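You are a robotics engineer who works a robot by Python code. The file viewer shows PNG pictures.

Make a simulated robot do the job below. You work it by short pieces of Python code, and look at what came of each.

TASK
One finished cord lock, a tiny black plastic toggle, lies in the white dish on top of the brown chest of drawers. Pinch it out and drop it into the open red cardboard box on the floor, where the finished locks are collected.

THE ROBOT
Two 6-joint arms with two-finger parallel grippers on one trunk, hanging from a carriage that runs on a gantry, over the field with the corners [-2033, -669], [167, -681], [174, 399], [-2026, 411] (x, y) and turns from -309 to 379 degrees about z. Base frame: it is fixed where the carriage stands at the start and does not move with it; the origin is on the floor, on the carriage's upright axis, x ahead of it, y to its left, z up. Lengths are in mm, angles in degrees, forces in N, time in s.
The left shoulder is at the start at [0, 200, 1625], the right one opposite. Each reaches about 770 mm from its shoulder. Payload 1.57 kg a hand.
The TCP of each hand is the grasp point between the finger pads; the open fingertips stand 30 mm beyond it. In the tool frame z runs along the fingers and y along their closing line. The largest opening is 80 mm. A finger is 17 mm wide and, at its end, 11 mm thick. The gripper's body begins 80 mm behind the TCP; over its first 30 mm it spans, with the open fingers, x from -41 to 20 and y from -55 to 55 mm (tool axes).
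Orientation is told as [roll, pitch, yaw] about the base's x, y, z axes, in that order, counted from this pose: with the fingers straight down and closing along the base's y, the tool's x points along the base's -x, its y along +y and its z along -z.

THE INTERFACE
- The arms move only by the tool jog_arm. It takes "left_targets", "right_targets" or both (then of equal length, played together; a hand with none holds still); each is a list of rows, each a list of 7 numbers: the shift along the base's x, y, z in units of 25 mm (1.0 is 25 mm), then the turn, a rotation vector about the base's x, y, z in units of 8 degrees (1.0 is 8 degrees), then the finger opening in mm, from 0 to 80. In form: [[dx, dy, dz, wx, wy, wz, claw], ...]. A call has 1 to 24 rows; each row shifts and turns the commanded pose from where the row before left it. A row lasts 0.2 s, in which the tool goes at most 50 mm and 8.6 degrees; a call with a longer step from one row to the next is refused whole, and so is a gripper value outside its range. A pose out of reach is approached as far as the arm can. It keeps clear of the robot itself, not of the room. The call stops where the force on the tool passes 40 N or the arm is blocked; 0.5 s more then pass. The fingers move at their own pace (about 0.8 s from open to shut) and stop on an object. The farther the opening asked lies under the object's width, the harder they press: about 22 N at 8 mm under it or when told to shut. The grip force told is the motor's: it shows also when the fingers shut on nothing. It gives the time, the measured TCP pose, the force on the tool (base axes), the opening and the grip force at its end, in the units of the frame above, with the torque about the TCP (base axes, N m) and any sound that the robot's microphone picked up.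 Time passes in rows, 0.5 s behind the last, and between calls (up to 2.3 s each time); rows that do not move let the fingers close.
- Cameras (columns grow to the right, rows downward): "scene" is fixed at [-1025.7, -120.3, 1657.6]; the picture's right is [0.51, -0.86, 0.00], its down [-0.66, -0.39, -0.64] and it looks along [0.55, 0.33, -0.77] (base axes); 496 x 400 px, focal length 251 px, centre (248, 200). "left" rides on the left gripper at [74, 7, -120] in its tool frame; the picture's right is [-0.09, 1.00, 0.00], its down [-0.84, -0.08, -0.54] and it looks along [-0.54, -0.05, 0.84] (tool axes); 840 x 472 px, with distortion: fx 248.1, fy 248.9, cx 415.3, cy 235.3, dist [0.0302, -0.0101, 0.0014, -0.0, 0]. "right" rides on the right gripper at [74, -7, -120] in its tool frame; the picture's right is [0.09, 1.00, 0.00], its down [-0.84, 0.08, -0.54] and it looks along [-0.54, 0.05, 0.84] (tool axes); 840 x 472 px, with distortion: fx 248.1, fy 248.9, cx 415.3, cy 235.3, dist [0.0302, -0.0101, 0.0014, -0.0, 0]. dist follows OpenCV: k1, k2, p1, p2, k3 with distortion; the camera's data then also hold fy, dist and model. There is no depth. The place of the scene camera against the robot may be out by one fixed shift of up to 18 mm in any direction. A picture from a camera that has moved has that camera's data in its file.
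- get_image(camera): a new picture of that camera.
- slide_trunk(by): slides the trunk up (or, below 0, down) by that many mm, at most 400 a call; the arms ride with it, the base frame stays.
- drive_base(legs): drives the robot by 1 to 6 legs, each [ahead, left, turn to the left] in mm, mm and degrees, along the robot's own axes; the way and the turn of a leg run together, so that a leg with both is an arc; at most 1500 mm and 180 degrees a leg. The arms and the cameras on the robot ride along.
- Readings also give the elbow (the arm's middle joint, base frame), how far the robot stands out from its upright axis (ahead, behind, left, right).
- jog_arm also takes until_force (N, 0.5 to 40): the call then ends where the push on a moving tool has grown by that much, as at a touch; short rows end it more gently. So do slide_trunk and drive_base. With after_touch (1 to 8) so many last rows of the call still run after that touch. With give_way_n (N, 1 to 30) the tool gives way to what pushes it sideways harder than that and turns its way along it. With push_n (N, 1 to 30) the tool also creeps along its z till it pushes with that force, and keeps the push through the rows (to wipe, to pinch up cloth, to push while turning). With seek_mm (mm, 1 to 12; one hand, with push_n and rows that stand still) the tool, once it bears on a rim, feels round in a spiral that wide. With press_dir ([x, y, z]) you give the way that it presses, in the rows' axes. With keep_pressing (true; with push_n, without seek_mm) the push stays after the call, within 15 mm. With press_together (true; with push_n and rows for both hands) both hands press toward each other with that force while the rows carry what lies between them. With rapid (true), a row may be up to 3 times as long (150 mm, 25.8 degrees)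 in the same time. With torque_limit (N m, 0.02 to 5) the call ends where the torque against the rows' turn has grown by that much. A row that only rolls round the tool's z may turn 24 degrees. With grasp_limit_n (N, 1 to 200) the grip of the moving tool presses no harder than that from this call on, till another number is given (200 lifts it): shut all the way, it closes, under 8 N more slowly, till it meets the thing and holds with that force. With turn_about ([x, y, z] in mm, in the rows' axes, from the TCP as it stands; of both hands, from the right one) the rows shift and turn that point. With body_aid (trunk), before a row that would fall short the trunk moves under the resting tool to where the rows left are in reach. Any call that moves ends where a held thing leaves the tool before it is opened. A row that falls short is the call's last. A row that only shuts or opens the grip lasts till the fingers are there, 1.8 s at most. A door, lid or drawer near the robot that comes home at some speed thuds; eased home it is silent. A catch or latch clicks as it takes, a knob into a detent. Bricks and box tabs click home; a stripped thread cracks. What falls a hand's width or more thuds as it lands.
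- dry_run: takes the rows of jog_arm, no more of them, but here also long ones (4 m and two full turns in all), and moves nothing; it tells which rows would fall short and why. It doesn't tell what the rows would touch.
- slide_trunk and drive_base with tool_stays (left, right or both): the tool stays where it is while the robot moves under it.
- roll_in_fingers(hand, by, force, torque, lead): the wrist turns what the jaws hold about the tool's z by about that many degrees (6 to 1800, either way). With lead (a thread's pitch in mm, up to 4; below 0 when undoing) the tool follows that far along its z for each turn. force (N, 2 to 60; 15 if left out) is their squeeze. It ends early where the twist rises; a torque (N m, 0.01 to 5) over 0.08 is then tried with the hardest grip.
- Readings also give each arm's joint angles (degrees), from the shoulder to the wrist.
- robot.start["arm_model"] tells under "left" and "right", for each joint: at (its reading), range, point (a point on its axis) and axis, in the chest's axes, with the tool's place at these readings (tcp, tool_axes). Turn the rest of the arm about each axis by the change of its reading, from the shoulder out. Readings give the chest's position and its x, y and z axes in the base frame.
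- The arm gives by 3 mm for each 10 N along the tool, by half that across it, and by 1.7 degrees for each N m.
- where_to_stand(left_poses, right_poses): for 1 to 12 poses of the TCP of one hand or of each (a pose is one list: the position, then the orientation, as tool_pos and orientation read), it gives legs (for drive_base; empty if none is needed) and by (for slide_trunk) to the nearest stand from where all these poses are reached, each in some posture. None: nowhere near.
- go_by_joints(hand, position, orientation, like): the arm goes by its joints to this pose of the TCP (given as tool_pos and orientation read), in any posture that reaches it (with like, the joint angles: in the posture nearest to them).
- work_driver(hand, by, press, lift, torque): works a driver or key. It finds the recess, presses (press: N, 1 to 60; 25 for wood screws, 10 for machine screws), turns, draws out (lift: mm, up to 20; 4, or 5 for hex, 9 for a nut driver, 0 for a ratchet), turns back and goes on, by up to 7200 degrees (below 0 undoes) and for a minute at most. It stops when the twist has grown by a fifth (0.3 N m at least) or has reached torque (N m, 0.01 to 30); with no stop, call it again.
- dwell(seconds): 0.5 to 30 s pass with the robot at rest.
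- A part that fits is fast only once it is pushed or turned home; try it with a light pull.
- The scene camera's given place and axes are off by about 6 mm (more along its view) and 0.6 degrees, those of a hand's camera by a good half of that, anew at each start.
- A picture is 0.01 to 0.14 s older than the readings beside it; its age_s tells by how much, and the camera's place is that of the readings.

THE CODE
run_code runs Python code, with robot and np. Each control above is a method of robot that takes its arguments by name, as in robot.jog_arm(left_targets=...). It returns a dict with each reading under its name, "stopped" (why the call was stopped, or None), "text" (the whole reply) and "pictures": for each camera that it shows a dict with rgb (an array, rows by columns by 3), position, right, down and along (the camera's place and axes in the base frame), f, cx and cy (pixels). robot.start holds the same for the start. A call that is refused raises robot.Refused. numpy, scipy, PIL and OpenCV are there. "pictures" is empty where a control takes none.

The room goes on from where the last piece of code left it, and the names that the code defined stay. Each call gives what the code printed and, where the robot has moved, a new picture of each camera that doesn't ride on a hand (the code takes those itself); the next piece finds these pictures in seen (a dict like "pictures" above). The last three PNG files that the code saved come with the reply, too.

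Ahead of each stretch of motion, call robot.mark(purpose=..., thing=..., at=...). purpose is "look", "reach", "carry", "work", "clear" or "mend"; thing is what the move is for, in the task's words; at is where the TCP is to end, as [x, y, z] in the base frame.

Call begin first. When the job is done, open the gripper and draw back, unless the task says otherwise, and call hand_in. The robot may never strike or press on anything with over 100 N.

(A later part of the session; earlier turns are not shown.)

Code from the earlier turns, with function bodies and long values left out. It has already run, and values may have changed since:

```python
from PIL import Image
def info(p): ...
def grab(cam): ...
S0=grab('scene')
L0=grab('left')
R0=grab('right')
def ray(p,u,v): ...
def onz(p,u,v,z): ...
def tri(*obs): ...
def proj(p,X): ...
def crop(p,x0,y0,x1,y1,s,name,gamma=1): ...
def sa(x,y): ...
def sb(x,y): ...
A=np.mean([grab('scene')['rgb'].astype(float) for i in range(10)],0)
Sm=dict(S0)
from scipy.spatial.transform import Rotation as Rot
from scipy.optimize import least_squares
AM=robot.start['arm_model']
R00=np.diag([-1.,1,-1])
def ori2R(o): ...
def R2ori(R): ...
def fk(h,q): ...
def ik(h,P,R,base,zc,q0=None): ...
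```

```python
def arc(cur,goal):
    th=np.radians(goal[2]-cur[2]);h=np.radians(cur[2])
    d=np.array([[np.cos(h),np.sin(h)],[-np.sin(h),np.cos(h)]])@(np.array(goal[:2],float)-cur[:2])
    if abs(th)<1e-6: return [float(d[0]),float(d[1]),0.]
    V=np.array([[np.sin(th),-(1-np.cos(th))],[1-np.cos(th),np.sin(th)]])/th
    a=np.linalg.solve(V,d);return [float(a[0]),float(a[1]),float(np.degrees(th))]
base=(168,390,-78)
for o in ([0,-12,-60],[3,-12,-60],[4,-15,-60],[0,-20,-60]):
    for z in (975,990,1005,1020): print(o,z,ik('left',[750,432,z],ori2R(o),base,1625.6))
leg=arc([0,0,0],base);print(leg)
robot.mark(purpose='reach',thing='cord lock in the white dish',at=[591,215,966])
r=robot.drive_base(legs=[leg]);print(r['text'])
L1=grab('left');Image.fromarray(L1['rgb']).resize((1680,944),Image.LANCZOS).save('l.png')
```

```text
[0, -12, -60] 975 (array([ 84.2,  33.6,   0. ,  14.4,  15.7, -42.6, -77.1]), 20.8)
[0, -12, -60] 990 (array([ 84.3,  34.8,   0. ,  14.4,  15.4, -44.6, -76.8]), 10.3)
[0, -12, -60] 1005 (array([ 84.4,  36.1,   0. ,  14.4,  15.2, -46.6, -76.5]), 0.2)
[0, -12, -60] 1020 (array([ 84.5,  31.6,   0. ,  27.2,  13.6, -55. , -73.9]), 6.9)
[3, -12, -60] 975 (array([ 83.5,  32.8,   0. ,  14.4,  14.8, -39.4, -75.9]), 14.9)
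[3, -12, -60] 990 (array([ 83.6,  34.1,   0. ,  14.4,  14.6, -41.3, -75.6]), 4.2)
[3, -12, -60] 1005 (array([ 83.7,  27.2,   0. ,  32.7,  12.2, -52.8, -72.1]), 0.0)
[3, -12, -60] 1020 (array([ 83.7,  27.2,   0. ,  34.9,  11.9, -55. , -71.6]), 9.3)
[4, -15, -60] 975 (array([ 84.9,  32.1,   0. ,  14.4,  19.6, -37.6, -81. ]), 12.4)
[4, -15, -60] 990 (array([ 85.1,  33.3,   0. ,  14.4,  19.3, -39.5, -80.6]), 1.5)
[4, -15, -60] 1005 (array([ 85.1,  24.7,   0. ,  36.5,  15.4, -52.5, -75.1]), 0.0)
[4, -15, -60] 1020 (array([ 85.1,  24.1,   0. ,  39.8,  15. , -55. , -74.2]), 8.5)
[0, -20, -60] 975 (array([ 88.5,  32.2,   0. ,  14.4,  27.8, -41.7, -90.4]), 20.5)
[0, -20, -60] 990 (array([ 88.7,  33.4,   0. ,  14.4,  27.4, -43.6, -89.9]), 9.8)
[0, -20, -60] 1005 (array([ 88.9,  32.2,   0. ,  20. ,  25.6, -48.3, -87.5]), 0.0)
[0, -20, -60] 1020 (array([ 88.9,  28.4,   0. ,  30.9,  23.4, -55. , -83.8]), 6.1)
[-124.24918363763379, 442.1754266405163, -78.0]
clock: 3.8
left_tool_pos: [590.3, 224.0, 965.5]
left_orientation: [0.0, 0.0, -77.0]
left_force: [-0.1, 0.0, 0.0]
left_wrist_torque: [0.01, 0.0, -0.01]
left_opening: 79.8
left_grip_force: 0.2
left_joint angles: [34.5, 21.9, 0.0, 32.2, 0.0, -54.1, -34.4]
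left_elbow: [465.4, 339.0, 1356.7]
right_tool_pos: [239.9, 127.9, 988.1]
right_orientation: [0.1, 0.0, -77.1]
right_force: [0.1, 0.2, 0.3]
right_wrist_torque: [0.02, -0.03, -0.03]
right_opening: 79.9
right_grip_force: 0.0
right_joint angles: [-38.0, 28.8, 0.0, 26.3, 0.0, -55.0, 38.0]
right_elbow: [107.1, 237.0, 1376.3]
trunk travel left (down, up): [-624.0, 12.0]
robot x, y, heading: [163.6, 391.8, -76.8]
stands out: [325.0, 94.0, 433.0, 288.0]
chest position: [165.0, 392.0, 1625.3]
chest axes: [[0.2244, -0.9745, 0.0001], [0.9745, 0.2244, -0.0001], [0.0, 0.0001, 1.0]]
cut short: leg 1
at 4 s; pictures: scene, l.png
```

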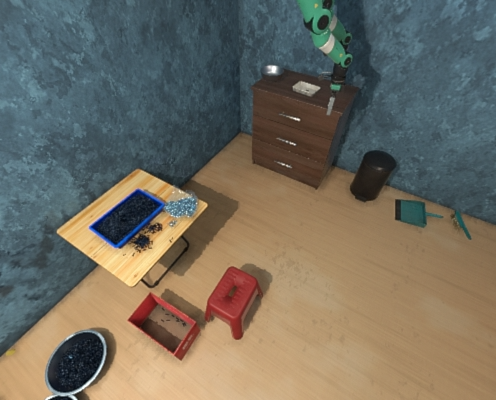

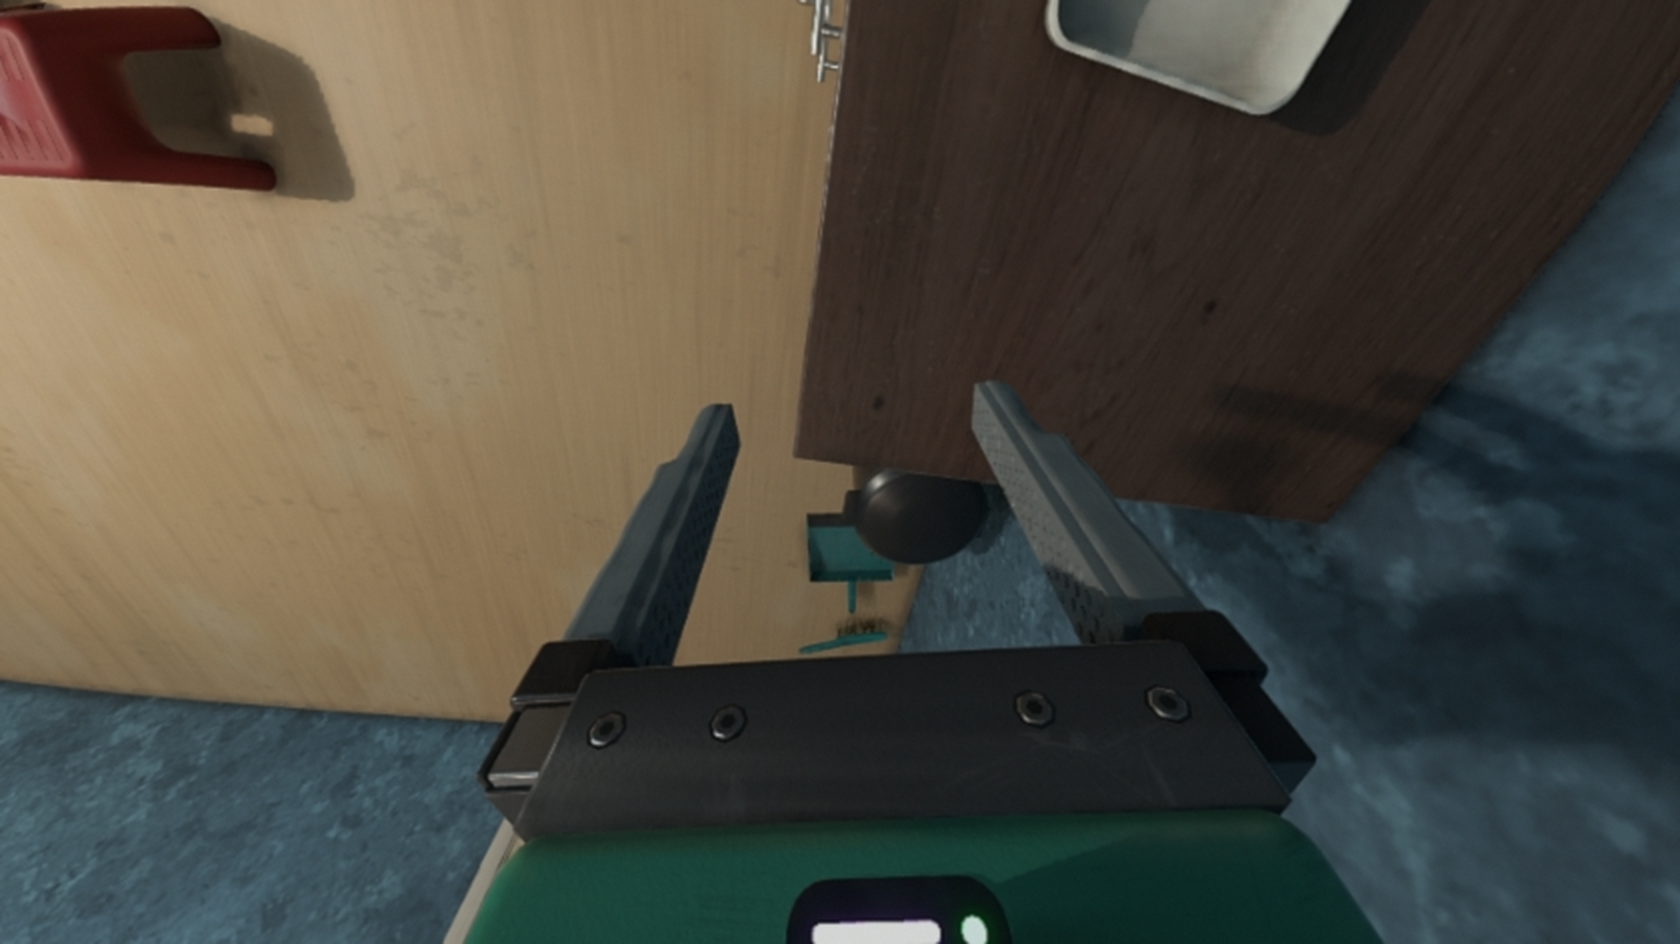

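```python
S1=dict(seen['scene']);S1['rgb']=np.mean([grab('scene')['rgb'].astype(float) for i in range(6)],0).astype(np.uint8)
crop(S1,288,74,328,102,32,'a.png')
print(S1['rgb'][86:94,303:312].mean(2).round())
print('knot',tri((L1,878/2-.5,402/2-.5),(R0,934/2-.5,649/2-.5)))
print('corner',tri((L1,795/2-.5,456/2-.5),(R0,892/2-.5,611/2-.5),(S0,*sa(1105,765))))
for z in (750,785):print(z,[onz(L1,u/2,v/2,z).round() for u,v in [(1045,45),(1275,122),(795,456),(1328,522),(848,0)]])
def rows_to(r,P,R,n,claw,hand='left',ease=True,claw0=None):
    p0=np.array(r[hand+'_tool_pos']);R0_=ori2R(r[hand+'_orientation'])
    d=(np.array(P,float)-p0)/25;w=np.degrees(Rot.from_matrix(R@R0_.T).as_rotvec())/8
    t=np.linspace(0,1,n+1);s=(t*t*(3-2*t)*.7+.3*t) if ease else t
    return [[*map(float,d*k),*map(float,w*k),float(claw)] for k in np.diff(s)]
base=(165,392,-77)
for o,P in (([4,-12,-60],[740,432,1000]),([6,-12,-60],[745,432,998])):
    print(ik('left',P,ori2R(o),base,1625.6))
    print(robot.dry_run(left_targets=rows_to(r,P,ori2R(o),9,40))['text'])
```

```text
[[156. 160. 163. 172. 183. 182. 182. 179. 175.]
 [153. 152. 151. 158. 171. 174. 176. 176. 172.]
 [151. 150. 147. 146. 150. 147. 153. 159. 163.]
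 [157. 152. 146. 130. 141. 140. 144. 142. 143.]
 [173. 156. 143. 100.  86. 103. 141. 142. 140.]
 [137. 158. 177. 164. 143. 133. 144. 144. 144.]
 [127. 126. 124. 127. 153. 169. 148. 144. 145.]
 [122. 116. 100. 106. 127. 134. 130. 130. 134.]]
knot (array([633. , 155.5, 767.3]), [1.1, 1.1])
corner (array([579. , 105.8, 761.8]), [5.5, 4.5, 9.4])
750 [array([685., 354., 750.]), array([822., 339., 750.]), array([581.,  91., 750.]), array([1035.,   87.,  750.]), array([582., 358., 750.])]
785 [array([674., 348., 785.]), array([797., 335., 785.]), array([581., 113., 785.]), array([987., 109., 785.]), array([582., 351., 785.])]
(array([ 81.6,  24.5,   0. ,  36.1,  11.5, -52.3, -70.5]), 0.0)
left hand would fall short: row 2, 3, 4, 5 (row 2: joint 5 at its end (1 is at the shoulder); short by 25.0 mm and 2.0 degrees; another posture of the arm reaches the last pose; with body_aid the robot looks for a place from which the rows are in reach)
(array([ 81. ,  24.6,   0. ,  35.2,  10.6, -49.5, -69.5]), 0.0)
left hand would fall short: row 2, 3, 4 (row 2: joint 5 at its end (1 is at the shoulder); short by 26.0 mm and 2.0 degrees; another posture of the arm reaches the last pose; with body_aid the robot looks for a place from which the rows are in reach)
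at 4 s; pictures: scene, a.png
```

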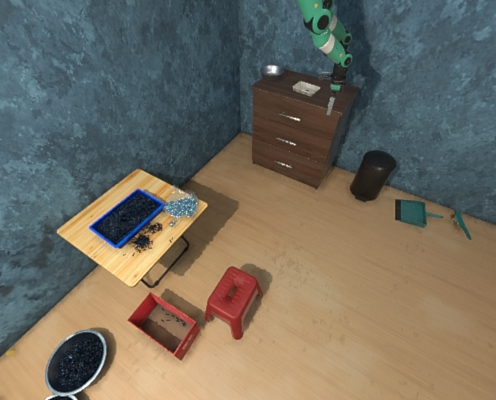

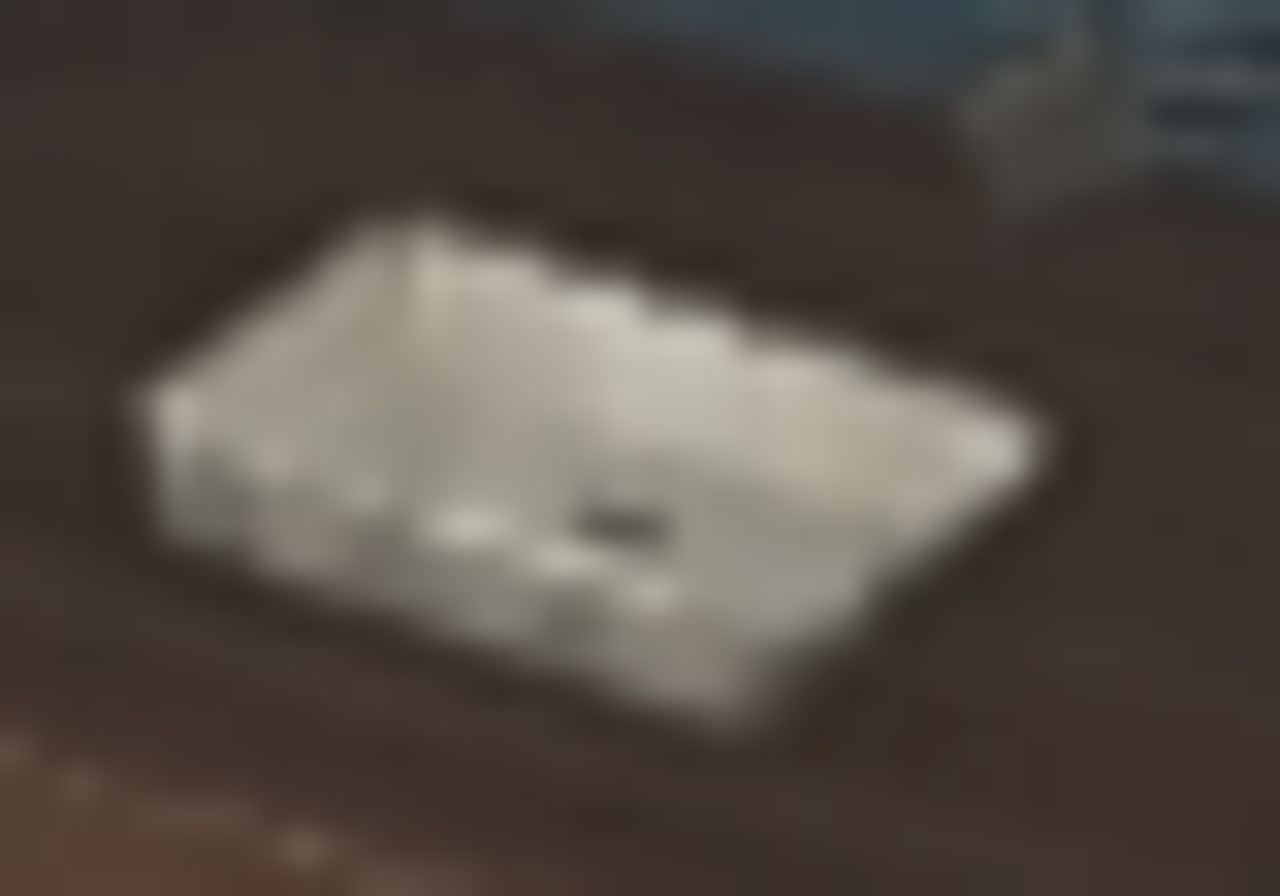

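```python
def chest(r):
    C=np.array(r['chest axes']).T;return np.array(r['chest position']),C,np.degrees(np.arctan2(C[1,0],C[0,0]))
def jrows(r,P,R,n,claw,h='left'):
    c,C,hd=chest(r);b=(c[0],c[1],hd)
    p0=np.array(r[h+'_tool_pos']);Rp=ori2R(r[h+'_orientation'])
    q0=np.array(r[h+'_joint angles']);q1,e=ik(h,P,R,b,c[2],q0)
    t=np.linspace(0,1,n+1);s=t*t*(3-2*t)*.7+.3*t
    W=[fk(h,q0+(q1-q0)*k) for k in s];W=[(c+C@p,C@Q) for p,Q in W]
    e0=p0-W[0][0];e1=np.array(P)-W[-1][0]
    pp=p0;rows=[]
    for i in range(1,n+1):
        p=W[i][0]+e0*(1-s[i])+e1*s[i];Q=W[i][1] if i<n else R
        rows.append([*map(float,(p-pp)/25),*map(float,np.degrees(Rot.from_matrix(Q@Rp.T).as_rotvec())/8),float(claw)]);pp=p;Rp=Q
    return rows,q1,e
P=[735,424,998];o=[3,-10,-60]
rows,q,e=jrows(r,P,ori2R(o),9,36);print(q,e,np.round(rows,2))
d=robot.dry_run(left_targets=rows);print(d['text'])
if 'fall short' not in d['text'] or 'no row' in d['text']:
    robot.mark(purpose='reach',thing='cord lock in the white dish',at=P)
    r=robot.jog_arm(left_targets=rows);print(r['text'])
    L2=grab('left');Image.fromarray(L2['rgb']).resize((1680,944),Image.LANCZOS).save('l.png')
    u,v=proj(L2,[735,422,768])[0].astype(int);print(u-50,v-40);crop(L2,u-50,v-40,u+50,v+40,12,'c.png')
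```

```text
[ 79.5  25.1   0.   35.    9.3 -53.2 -67.4] 0.0 [[ 4.40e-01  2.90e-01  6.00e-02 -7.00e-02 -0.00e+00  1.30e-01  3.60e+01]
 [ 7.30e-01  5.40e-01  1.10e-01 -1.20e-01 -2.00e-02  2.10e-01  3.60e+01]
 [ 9.10e-01  8.00e-01  1.50e-01 -1.60e-01 -5.00e-02  2.70e-01  3.60e+01]
 [ 9.60e-01  1.03e+00  1.80e-01 -1.70e-01 -8.00e-02  3.10e-01  3.60e+01]
 [ 9.00e-01  1.21e+00  1.90e-01 -1.60e-01 -1.20e-01  3.20e-01  3.60e+01]
 [ 7.60e-01  1.29e+00  2.00e-01 -1.30e-01 -1.50e-01  3.10e-01  3.60e+01]
 [ 5.60e-01  1.23e+00  1.80e-01 -9.00e-02 -1.50e-01  2.70e-01  3.60e+01]
 [ 3.60e-01  1.00e+00  1.40e-01 -6.00e-02 -1.30e-01  2.10e-01  3.60e+01]
 [ 1.80e-01  6.10e-01  9.00e-02 -3.00e-02 -9.00e-02  1.30e-01  3.60e+01]]
every row is in reach
clock: 6.0
left_tool_pos: [734.8, 425.8, 998.6]
left_orientation: [3.0, -9.9, -60.2]
left_force: [-0.1, -0.1, 0.1]
left_wrist_torque: [-0.02, 0.0, -0.01]
left_opening: 35.6
left_grip_force: 0.0
left_joint angles: [79.7, 25.0, 0.0, 35.5, 9.2, -53.6, -67.6]
left_elbow: [517.0, 444.9, 1363.5]
right_tool_pos: [240.1, 128.0, 988.2]
right_orientation: [0.1, 0.0, -77.2]
right_force: [-0.1, -0.1, -0.2]
right_wrist_torque: [0.01, -0.02, -0.01]
right_opening: 79.9
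right_grip_force: 0.0
right_joint angles: [-38.0, 28.8, 0.0, 26.2, 0.0, -55.0, 38.0]
right_elbow: [107.1, 237.0, 1376.3]
left joints allow a turn about the tool's z of: [100.0, -240.0]
trunk travel left (down, up): [-624.0, 12.0]
robot x, y, heading: [163.8, 391.9, -76.8]
stands out: [326.0, 94.0, 600.0, 288.0]
chest position: [165.2, 392.1, 1625.3]
chest axes: [[0.2242, -0.9745, 0.0], [0.9745, 0.2242, -0.0001], [0.0001, 0.0, 1.0]]
352 70
at 6 s; pictures: scene, l.png, c.png
```

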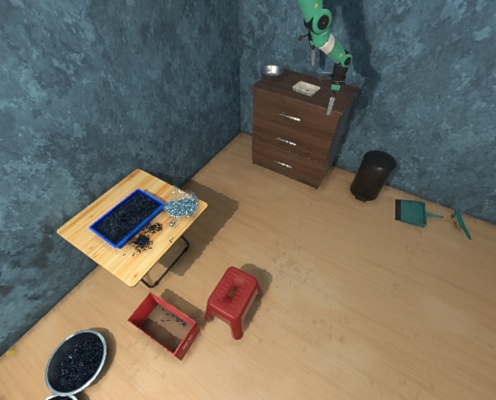

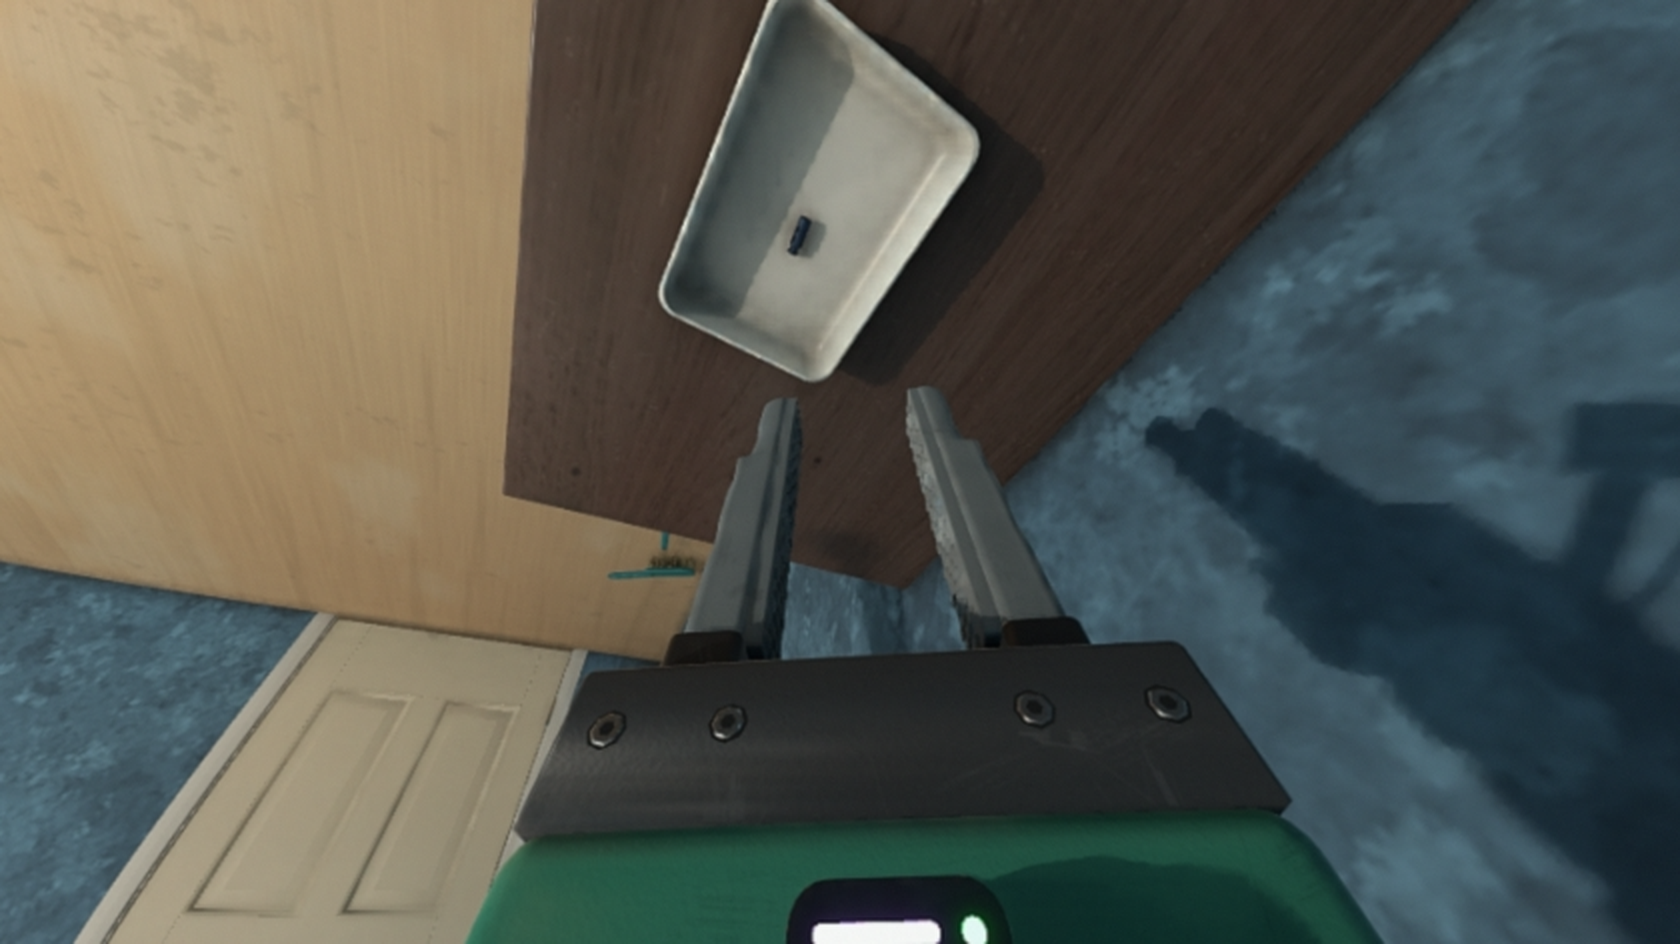

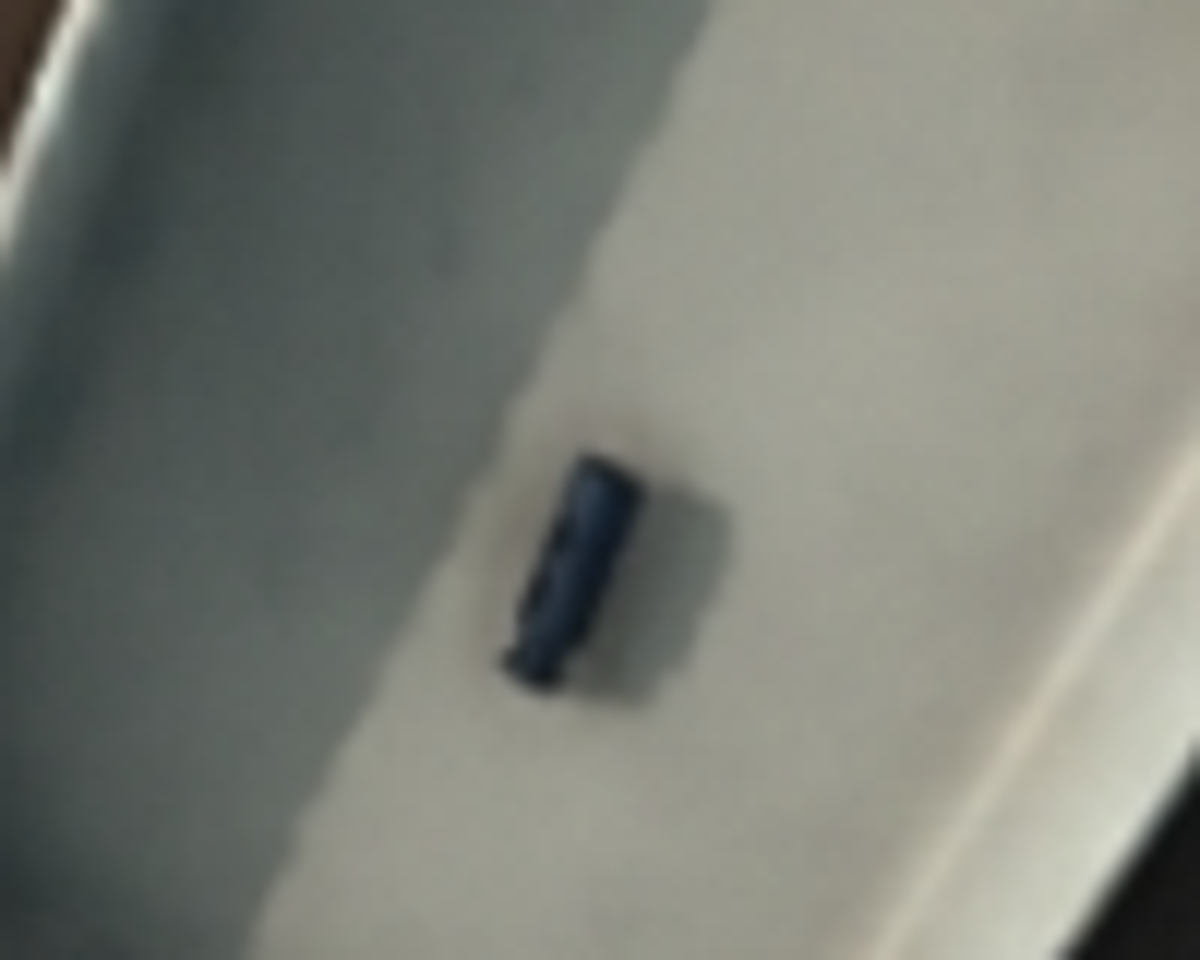

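```python
def c2(x,y): return (352+x/12-.5,70+y/12-.5)
print('knot1',tri((L1,878/2-.5,402/2-.5),(L2,575/2-.5,471/2-.5)))
print('knot2',tri((L1,1210/2-.5,307/2-.5),(L2,817/2-.5,461/2-.5)))
print('corner',tri((L1,795/2-.5,456/2-.5),(L2,504/2-.5,494/2-.5)))
print('rim',tri((L1,1262/2-.5,113/2-.5),(L2,819/2-.5,381/2-.5)),tri((L1,1052/2-.5,40/2-.5),(L2,662/2-.5,306/2-.5)))
print('lock',tri((S1,307,89.9),(L2,*c2(572,575))))
for z in (755,765,775):
    a=onz(L2,*c2(617,465),z);b=onz(L2,*c2(527,682),z);d=b-a
    print(z,((a+b)/2).round(1),np.linalg.norm(d),np.degrees(np.arctan2(d[1],d[0])),np.linalg.norm(onz(L2,*c2(545,545),z)-onz(L2,*c2(614,573),z)))
robot.mark(purpose='reach',thing='cord lock in the white dish',at=[735,425,858])
r=robot.slide_trunk(by=-140);print(r['text'])
L3=grab('left');Image.fromarray(L3['rgb']).resize((1680,944),Image.LANCZOS).save('l.png')
crop(L3,370,125,480,225,12,'c.png')
```

```text
knot1 (array([631.8, 156.8, 770.5]), [1.5, 1.5])
knot2 (array([820.7, 246.7, 773.1]), [1.2, 1.2])
corner (array([578.9, 104.3, 768.3]), [1.4, 1.4])
rim (array([780.5, 336.1, 795.7]), [0.4, 0.4]) (array([669.6, 348.6, 800.4]), [2.0, 2.0])
lock (array([732.1, 417.2, 769.7]), [3.9, 3.9])
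755 [735.9 409.3 755. ] 24.687805640656496 -91.14173710680917 8.024409567424136
765 [734.5 412.1 765. ] 23.980013047747814 -91.14173710680917 7.794351953679141
775 [733.1 414.9 775. ] 23.272220454839072 -91.14173710680889 7.564294339934148
clock: 8.2
left_tool_pos: [735.7, 426.0, 858.1]
left_orientation: [3.2, -9.8, -60.2]
left_force: [0.0, 0.0, 1.1]
left_wrist_torque: [-0.02, -0.02, 0.0]
left_opening: 35.6
left_grip_force: 0.0
left_joint angles: [79.5, 25.2, 0.0, 35.1, 9.0, -53.4, -67.3]
left_elbow: [521.7, 445.2, 1226.9]
right_tool_pos: [240.9, 127.4, 847.7]
right_orientation: [0.1, 0.0, -77.1]
right_force: [0.7, -0.5, 0.3]
right_wrist_torque: [-0.02, 0.01, 0.0]
right_opening: 79.9
right_grip_force: 0.0
right_joint angles: [-38.0, 29.1, 0.0, 25.3, 0.0, -54.5, 38.0]
right_elbow: [107.9, 237.6, 1236.2]
trunk travel left (down, up): [-484.0, 152.0]
robot x, y, heading: [163.8, 391.9, -76.8]
stands out: [326.0, 94.0, 600.0, 288.0]
chest position: [165.7, 392.0, 1484.6]
chest axes: [[0.2242, -0.9745, 0.0], [0.9745, 0.2242, 0.0], [0.0, 0.0, 1.0]]
at 8 s; pictures: scene, l.png, c.png
```

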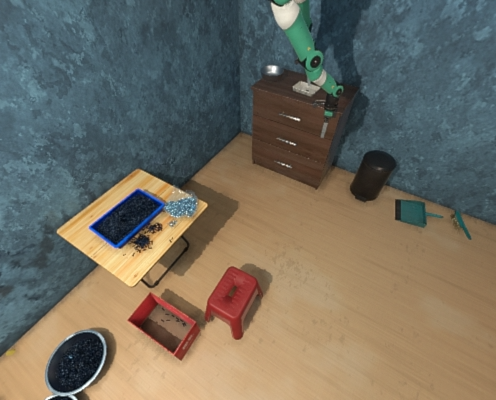

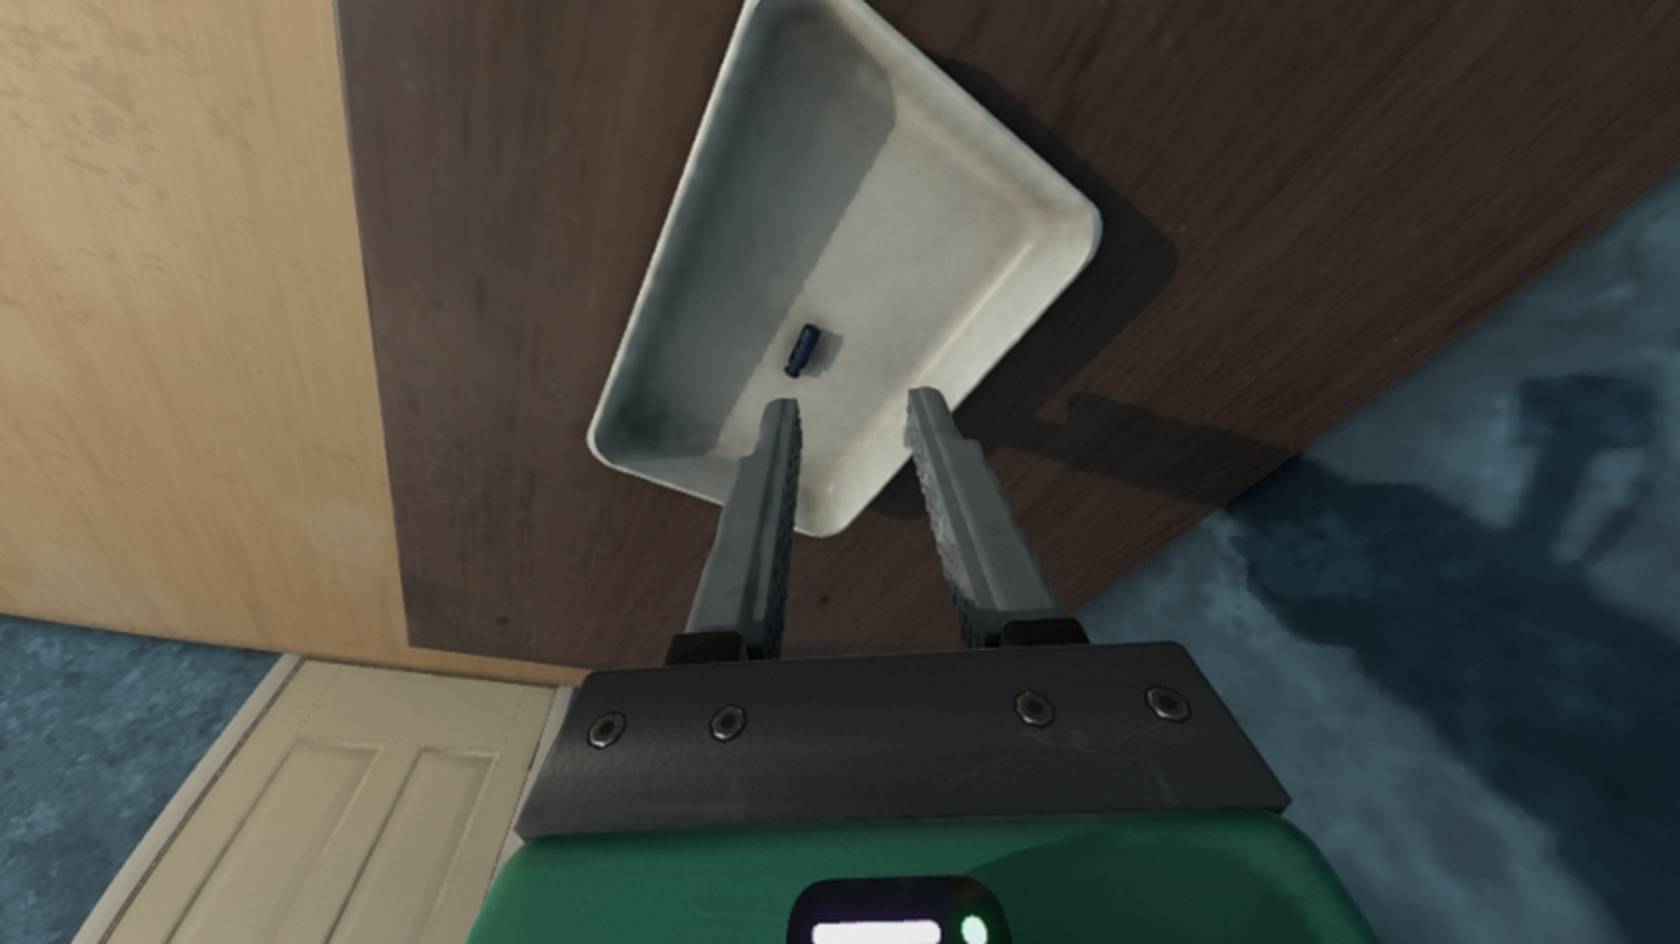

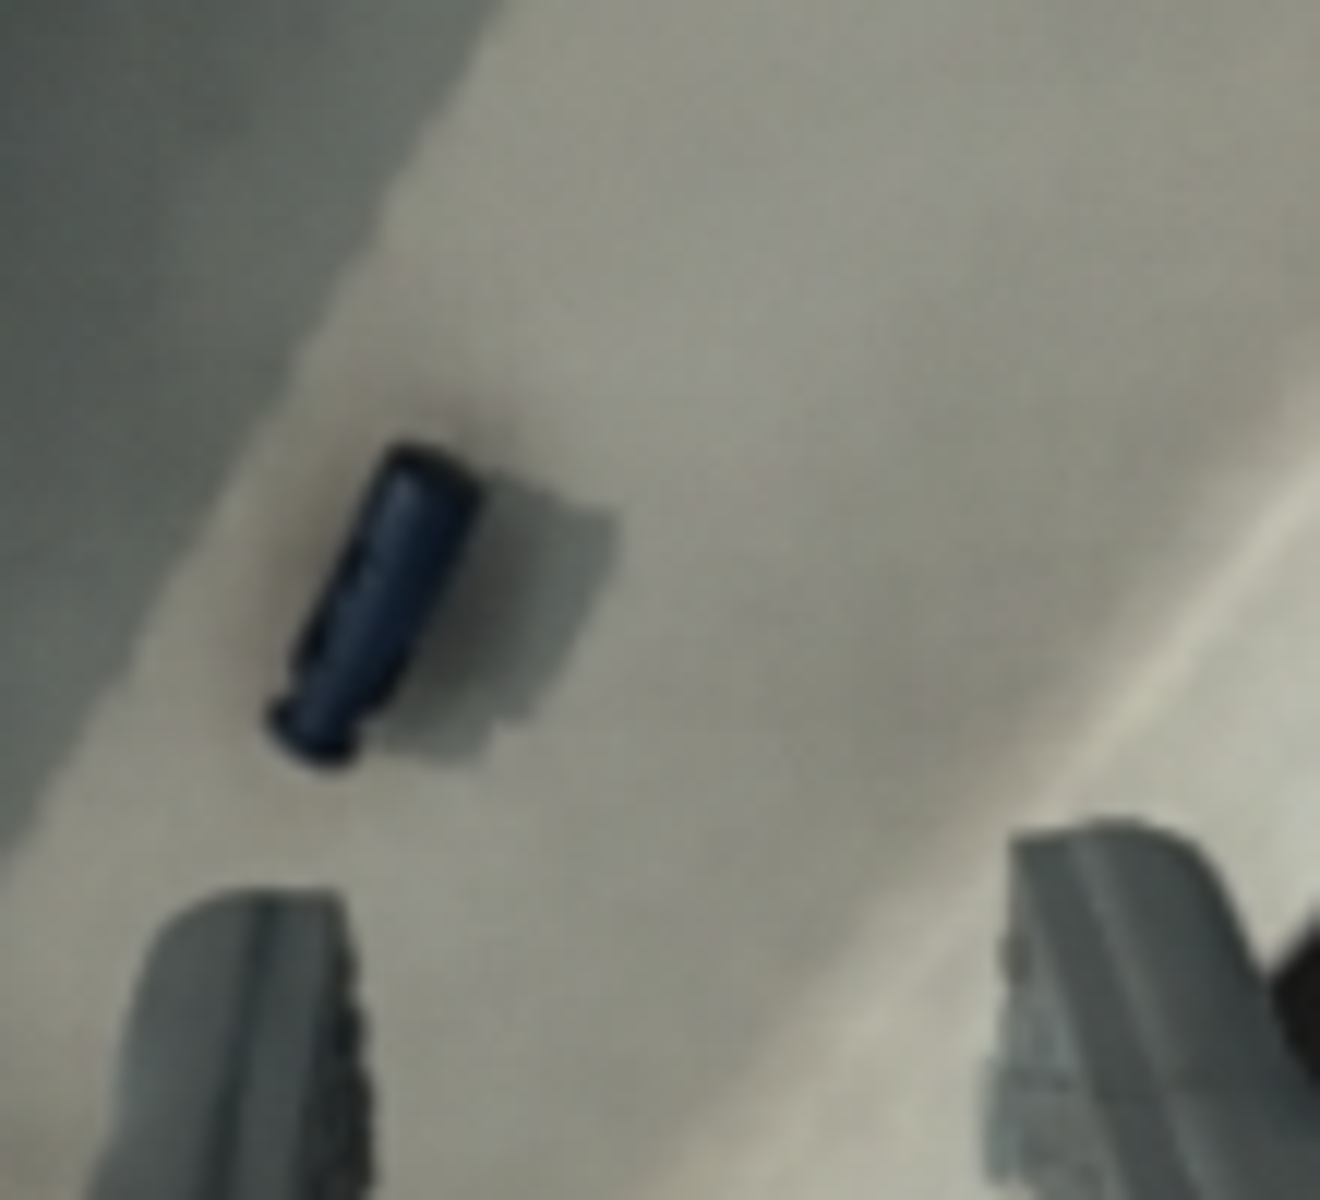

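```python
def c3(x,y): return (370+x/12-.5,125+y/12-.5)
print('lock',tri((L3,*c3(372,606)),(L2,*c2(572,575))))
print('knot1',tri((L3,503/2-.5,621/2-.5),(L2,575/2-.5,471/2-.5)),'knot2',tri((L3,825/2-.5,600/2-.5),(L2,817/2-.5,461/2-.5)),'corner',tri((L3,409/2-.5,646/2-.5),(L2,504/2-.5,494/2-.5)))
for z in (765,770,775,780):
    a=onz(L3,*c3(440,462),z);b=onz(L3,*c3(305,750),z);d=b-a
    print(z,((a+b)/2).round(1),np.linalg.norm(d),np.degrees(np.arctan2(d[1],d[0])),np.linalg.norm(onz(L3,*c3(341,550),z)-onz(L3,*c3(440,592),z)))
def T2W(r,X,h='left'): return np.array(r[h+'_tool_pos'])+np.array(X,float)@ori2R(r[h+'_orientation']).T
def W2T(r,X,h='left'): return (np.array(X,float)-np.array(r[h+'_tool_pos']))@ori2R(r[h+'_orientation'])
for x in (8.5,5,0,-8.5):
    print(x,((proj(L3,T2W(r,[[x,-17.8,30],[x,17.8,30]]))-[370,125]+.5)*12).round().tolist())
for q in ((340,892),(1012,836)):
    o,d=ray(L3,*c3(*q));ot=W2T(r,o);dt=W2T(r,o+d)-ot;print(ot+dt*(30-ot[2])/dt[2])
for q in ((731,404),(974,385)):
    o,d=ray(L0,q[0]/2-.5,q[1]/2-.5);ot=W2T(robot.start,o);dt=W2T(robot.start,o+d)-ot;print(ot+dt*(30-ot[2])/dt[2])
c,C,hd=chest(r)
for roll in (0,2,3,4):
  for z in (850,855,860,865):
    P=[731,416,z];o=[roll,0,-91]
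    print(roll,z,ik('left',P,ori2R(o),(c[0],c[1],hd),c[2],r['left_joint angles']),robot.dry_run(left_targets=rows_to(r,P,ori2R(o),6,26))['text'][:130])
```

```text
lock (array([731.5, 417.2, 783.9]), [0.6, 0.6])
knot1 (array([632.2, 167.6, 779.6]), [0.1, 0.1]) knot2 (array([817.9, 250.7, 777. ]), [0.1, 0.1]) corner (array([580.7, 118.6, 779.1]), [0.8, 0.8])
765 [735.4 407.3 765. ] 25.620097402220733 -90.18693726094538 8.01408951404021
770 [734.2 409.7 770. ] 24.979915058337106 -90.18693726094543 7.813837402245024
775 [733.  412.2 775. ] 24.339732714453472 -90.18693726094548 7.613585290449951
780 [731.9 414.7 780. ] 23.69955037056996 -90.18693726094526 7.41333317865488
8.5 [[236.0, 861.0], [887.0, 806.0]]
5 [[245.0, 920.0], [889.0, 866.0]]
0 [[259.0, 1001.0], [891.0, 949.0]]
-8.5 [[280.0, 1133.0], [896.0, 1084.0]]
[  6.15866825 -12.36323225  30.        ]
[ 6.1141587  24.53530374 30.        ]
[  6.65041356 -32.291813    30.        ]
[ 5.99727803 47.49535282 30.        ]
0 850 (array([ 73.8,  35.6,   0. ,  14.4,   0. , -49.2, -87.8]), 9.6) left hand would fall short: row 4, 5 (row 4: the arm is stretched; short by 4.0 mm and 7.0 degrees; no clear posture reaches the l
0 855 (array([ 73.8,  36.1,   0. ,  14.4,   0. , -49.9, -87.8]), 6.3) left hand would fall short: row 4 (row 4: the arm is stretched; short by 2.0 mm and 4.0 degrees; no clear posture reaches the last
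0 860 (array([ 73.8,  36.5,   0. ,  14.4,   0. , -50.7, -87.8]), 3.0) left hand would fall short: row 5 (row 5: the arm is stretched; short by 1.0 mm and 3.0 degrees; no clear posture reaches the last
0 865 (array([ 73.8,  35.3,   0. ,  18.1,   0. , -53.4, -87.8]), 0.0) every row is in reach
2 850 (array([ 73.8,  35.1,   0. ,  14.4,  -0.1, -47.1, -87.7]), 5.1) left hand would fall short: row 5 (row 5: the arm is stretched; short by 4.0 mm and 6.0 degrees; no clear posture reaches the last
2 855 (array([ 73.8,  35.6,   0. ,  14.4,  -0.1, -47.8, -87.7]), 1.7) every row is in reach
2 860 (array([ 73.8,  31.8,   0. ,  23.9,  -0.1, -53.7, -87.7]), 0.0) every row is in reach
2 865 (array([ 73.8,  31.6,   0. ,  25.2,  -0.1, -55. , -87.7]), 2.9) every row is in reach
3 850 (array([ 73.8,  34.9,   0. ,  14.4,  -0.2, -46.1, -87.6]), 2.9) left hand would fall short: row 6 (row 6: the arm is stretched; short by 3.0 mm and 3.0 degrees; no clear posture reaches the last
3 855 (array([ 73.8,  32.9,   0. ,  19.9,  -0.2, -49.8, -87.6]), 0.0) every row is in reach
3 860 (array([ 73.8,  29.5,   0. ,  28.5,  -0.1, -55. , -87.6]), 0.3) every row is in reach
3 865 (array([ 73.8,  30.3,   0. ,  27.5,  -0.1, -55. , -87.6]), 4.2) left hand would fall short: row 4 (row 4: joint 5 at its end (1 is at the shoulder); short by 3.0 mm and 4.0 degrees; another post
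4 850 (array([ 73.8,  34.6,   0. ,  14.4,  -0.2, -45. , -87.5]), 0.7) every row is in reach
4 855 (array([ 73.8,  29.6,   0. ,  26.6,  -0.2, -52.2, -87.6]), 0.0) every row is in reach
4 860 (array([ 73.8,  28.1,   0. ,  30.8,  -0.2, -55. , -87.6]), 1.2) every row is in reach
4 865 (array([ 73.8,  28.9,   0. ,  29.9,  -0.2, -55. , -87.6]), 5.3) left hand would fall short: row 4 (row 4: joint 5 at its end (1 is at the shoulder); short by 4.0 mm and 7.0 degrees; another post
at 8 s; pictures: scene
```

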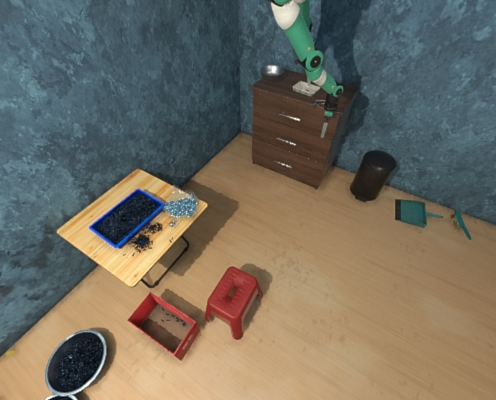

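```python
def corr(p,x):
    q=dict(p);M=np.array([p['right'],p['down'],p['along']],float).T
    q['position']=np.array(p['position'])+M@x[:3]
    M=M@Rot.from_rotvec(np.radians(x[3:6])).as_matrix()
    q['right'],q['down'],q['along']=M.T;return q
h2=lambda u,v:(u/2-.5,v/2-.5)
r3=r
feat={'lock':[(L2,c2(572,575)),(L3,c3(372,606))],
'k1':[(L1,h2(878,402)),(L2,h2(575,471)),(L3,h2(503,621))],
'k2':[(L1,h2(1210,307)),(L2,h2(817,461)),(L3,h2(825,600))],
'cor':[(L1,h2(795,456)),(L2,h2(504,494)),(L3,h2(409,646))]}
def ba(feat):
    names=list(feat);X0=np.concatenate([tri(*[(p,*u) for p,u in feat[n]])[0] for n in names])
    def f(x):
        res=[x[:3]/3.5,x[3:6]/.4,[(x[6]-7.5)/1.5]]
        for i,n in enumerate(names):
            for p,u in feat[n]: res.append((proj(corr(p,x),x[7+3*i:10+3*i])[0]-u)/.7)
        pp=proj(corr(L3,x),T2W(r3,[[x[6],-17.8,30],[x[6],17.8,30]]));res.append((pp-[c3(340,892),c3(1012,836)]).ravel()/.7)
        pp=proj(corr(L0,x),T2W(robot.start,[[x[6],-39.9,30],[x[6],39.9,30]]));res.append((pp-[h2(731,404),h2(974,385)]).ravel()/1.2)
        return np.concatenate(res)
    s=least_squares(f,np.r_[np.zeros(6),7.5,X0])
    print(s.x[:7].round(2),'cost',s.cost);print(s.fun.round(1))
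    return s.x[:6],{n:s.x[7+3*i:10+3*i].round(1) for i,n in enumerate(names)}
cx_,pts=ba(feat);print(pts)
Lc=corr(L3,cx_);z=pts['lock'][2]
a=onz(Lc,*c3(440,462),z);b=onz(Lc,*c3(305,750),z);d=b-a;print(a,b,np.degrees(np.arctan2(d[1],d[0])))
crop(L0,330,175,530,245,8,'a.png')
```

```text
[-5.48 -1.09  1.2  -0.   -0.3  -0.34  7.78] cost 8.215362481316616
[-1.6 -0.3  0.3 -0.  -0.7 -0.8  0.2 -0.1  0.   0.  -0.   0.2 -0.2 -0.1
  1.  -0.2 -0.6  0.4  0.2  0.3  0.2 -0.6 -0.4 -0.2 -0.6 -0.9  0.9  0.7
 -0.1  1.7 -0.4 -0.2  0.1 -1.9  0.5 -0.9  0.1]
{'lock': array([724.9, 414.1, 781.9]), 'k1': array([624.8, 158.4, 775.3]), 'k2': array([812. , 246.2, 773.4]), 'cor': array([572.5, 108.6, 775.6])}
[724.93027374 425.34420943 781.9       ] [724.89301662 402.10003023 781.9       ] -90.09183692385844
at 8 s; pictures: a.png
```

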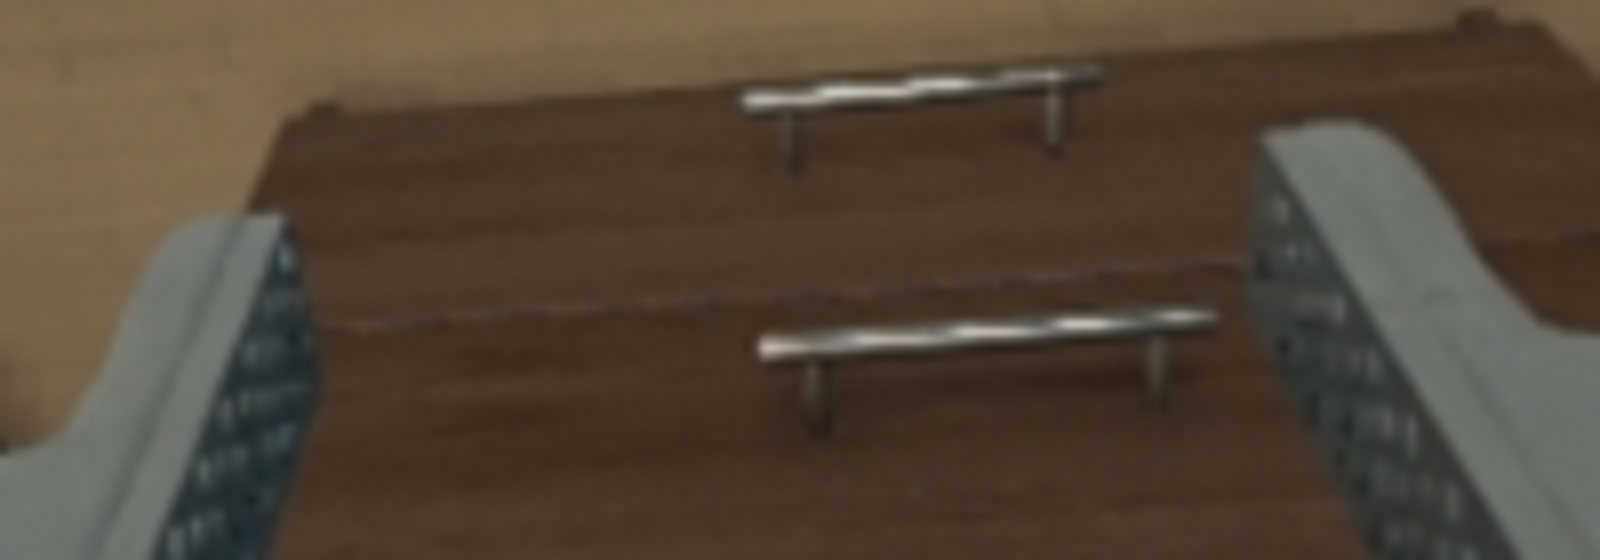

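```python
P=[724,415,851];o=[2,0,-90]
rows,q,e=jrows(r,P,ori2R(o),6,24);print(q,e)
d=robot.dry_run(left_targets=rows);print(d['text'])
if 'fall short' not in d['text']:
    robot.mark(purpose='reach',thing='cord lock in the white dish',at=P)
    r=robot.jog_arm(left_targets=rows);print(r['text']);r4=r
    L4=grab('left');Image.fromarray(L4['rgb']).resize((1680,944),Image.LANCZOS).save('l.png')
    crop(L4,370,125,480,225,12,'c.png');print((proj(corr(L4,cx_),pts['lock'])-[370,125]+.5)*12)
```

```text
[ 73.6  34.8   0.   14.4  -0.2 -47.2 -86.4] 0.3
every row is in reach
clock: 9.9
left_tool_pos: [722.7, 413.5, 852.4]
left_orientation: [2.0, -0.1, -90.0]
left_force: [0.1, -0.5, 0.4]
left_wrist_torque: [0.02, 0.01, 0.03]
left_opening: 23.7
left_grip_force: 0.1
left_joint angles: [73.5, 36.0, 0.0, 11.7, 0.2, -45.8, -86.5]
left_elbow: [561.5, 424.7, 1260.6]
right_tool_pos: [241.2, 127.2, 847.6]
right_orientation: [0.1, 0.0, -77.1]
right_force: [0.9, -0.7, 0.4]
right_wrist_torque: [-0.03, -0.01, 0.04]
right_opening: 79.9
right_grip_force: 0.0
right_joint angles: [-38.0, 28.9, 0.0, 26.0, 0.0, -54.8, 38.0]
right_elbow: [105.8, 236.9, 1236.7]
left joints allow a turn about the tool's z of: [80.0, -260.0]
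trunk travel left (down, up): [-484.0, 152.0]
robot x, y, heading: [163.8, 391.9, -76.8]
stands out: [325.0, 94.0, 591.0, 288.0]
chest position: [165.0, 393.3, 1484.3]
chest axes: [[0.2242, -0.9745, 0.0], [0.9745, 0.2242, 0.0], [0.0, 0.0, 1.0]]
[[665.6327113  719.85702604]]
at 10 s; pictures: scene, l.png, c.png
```

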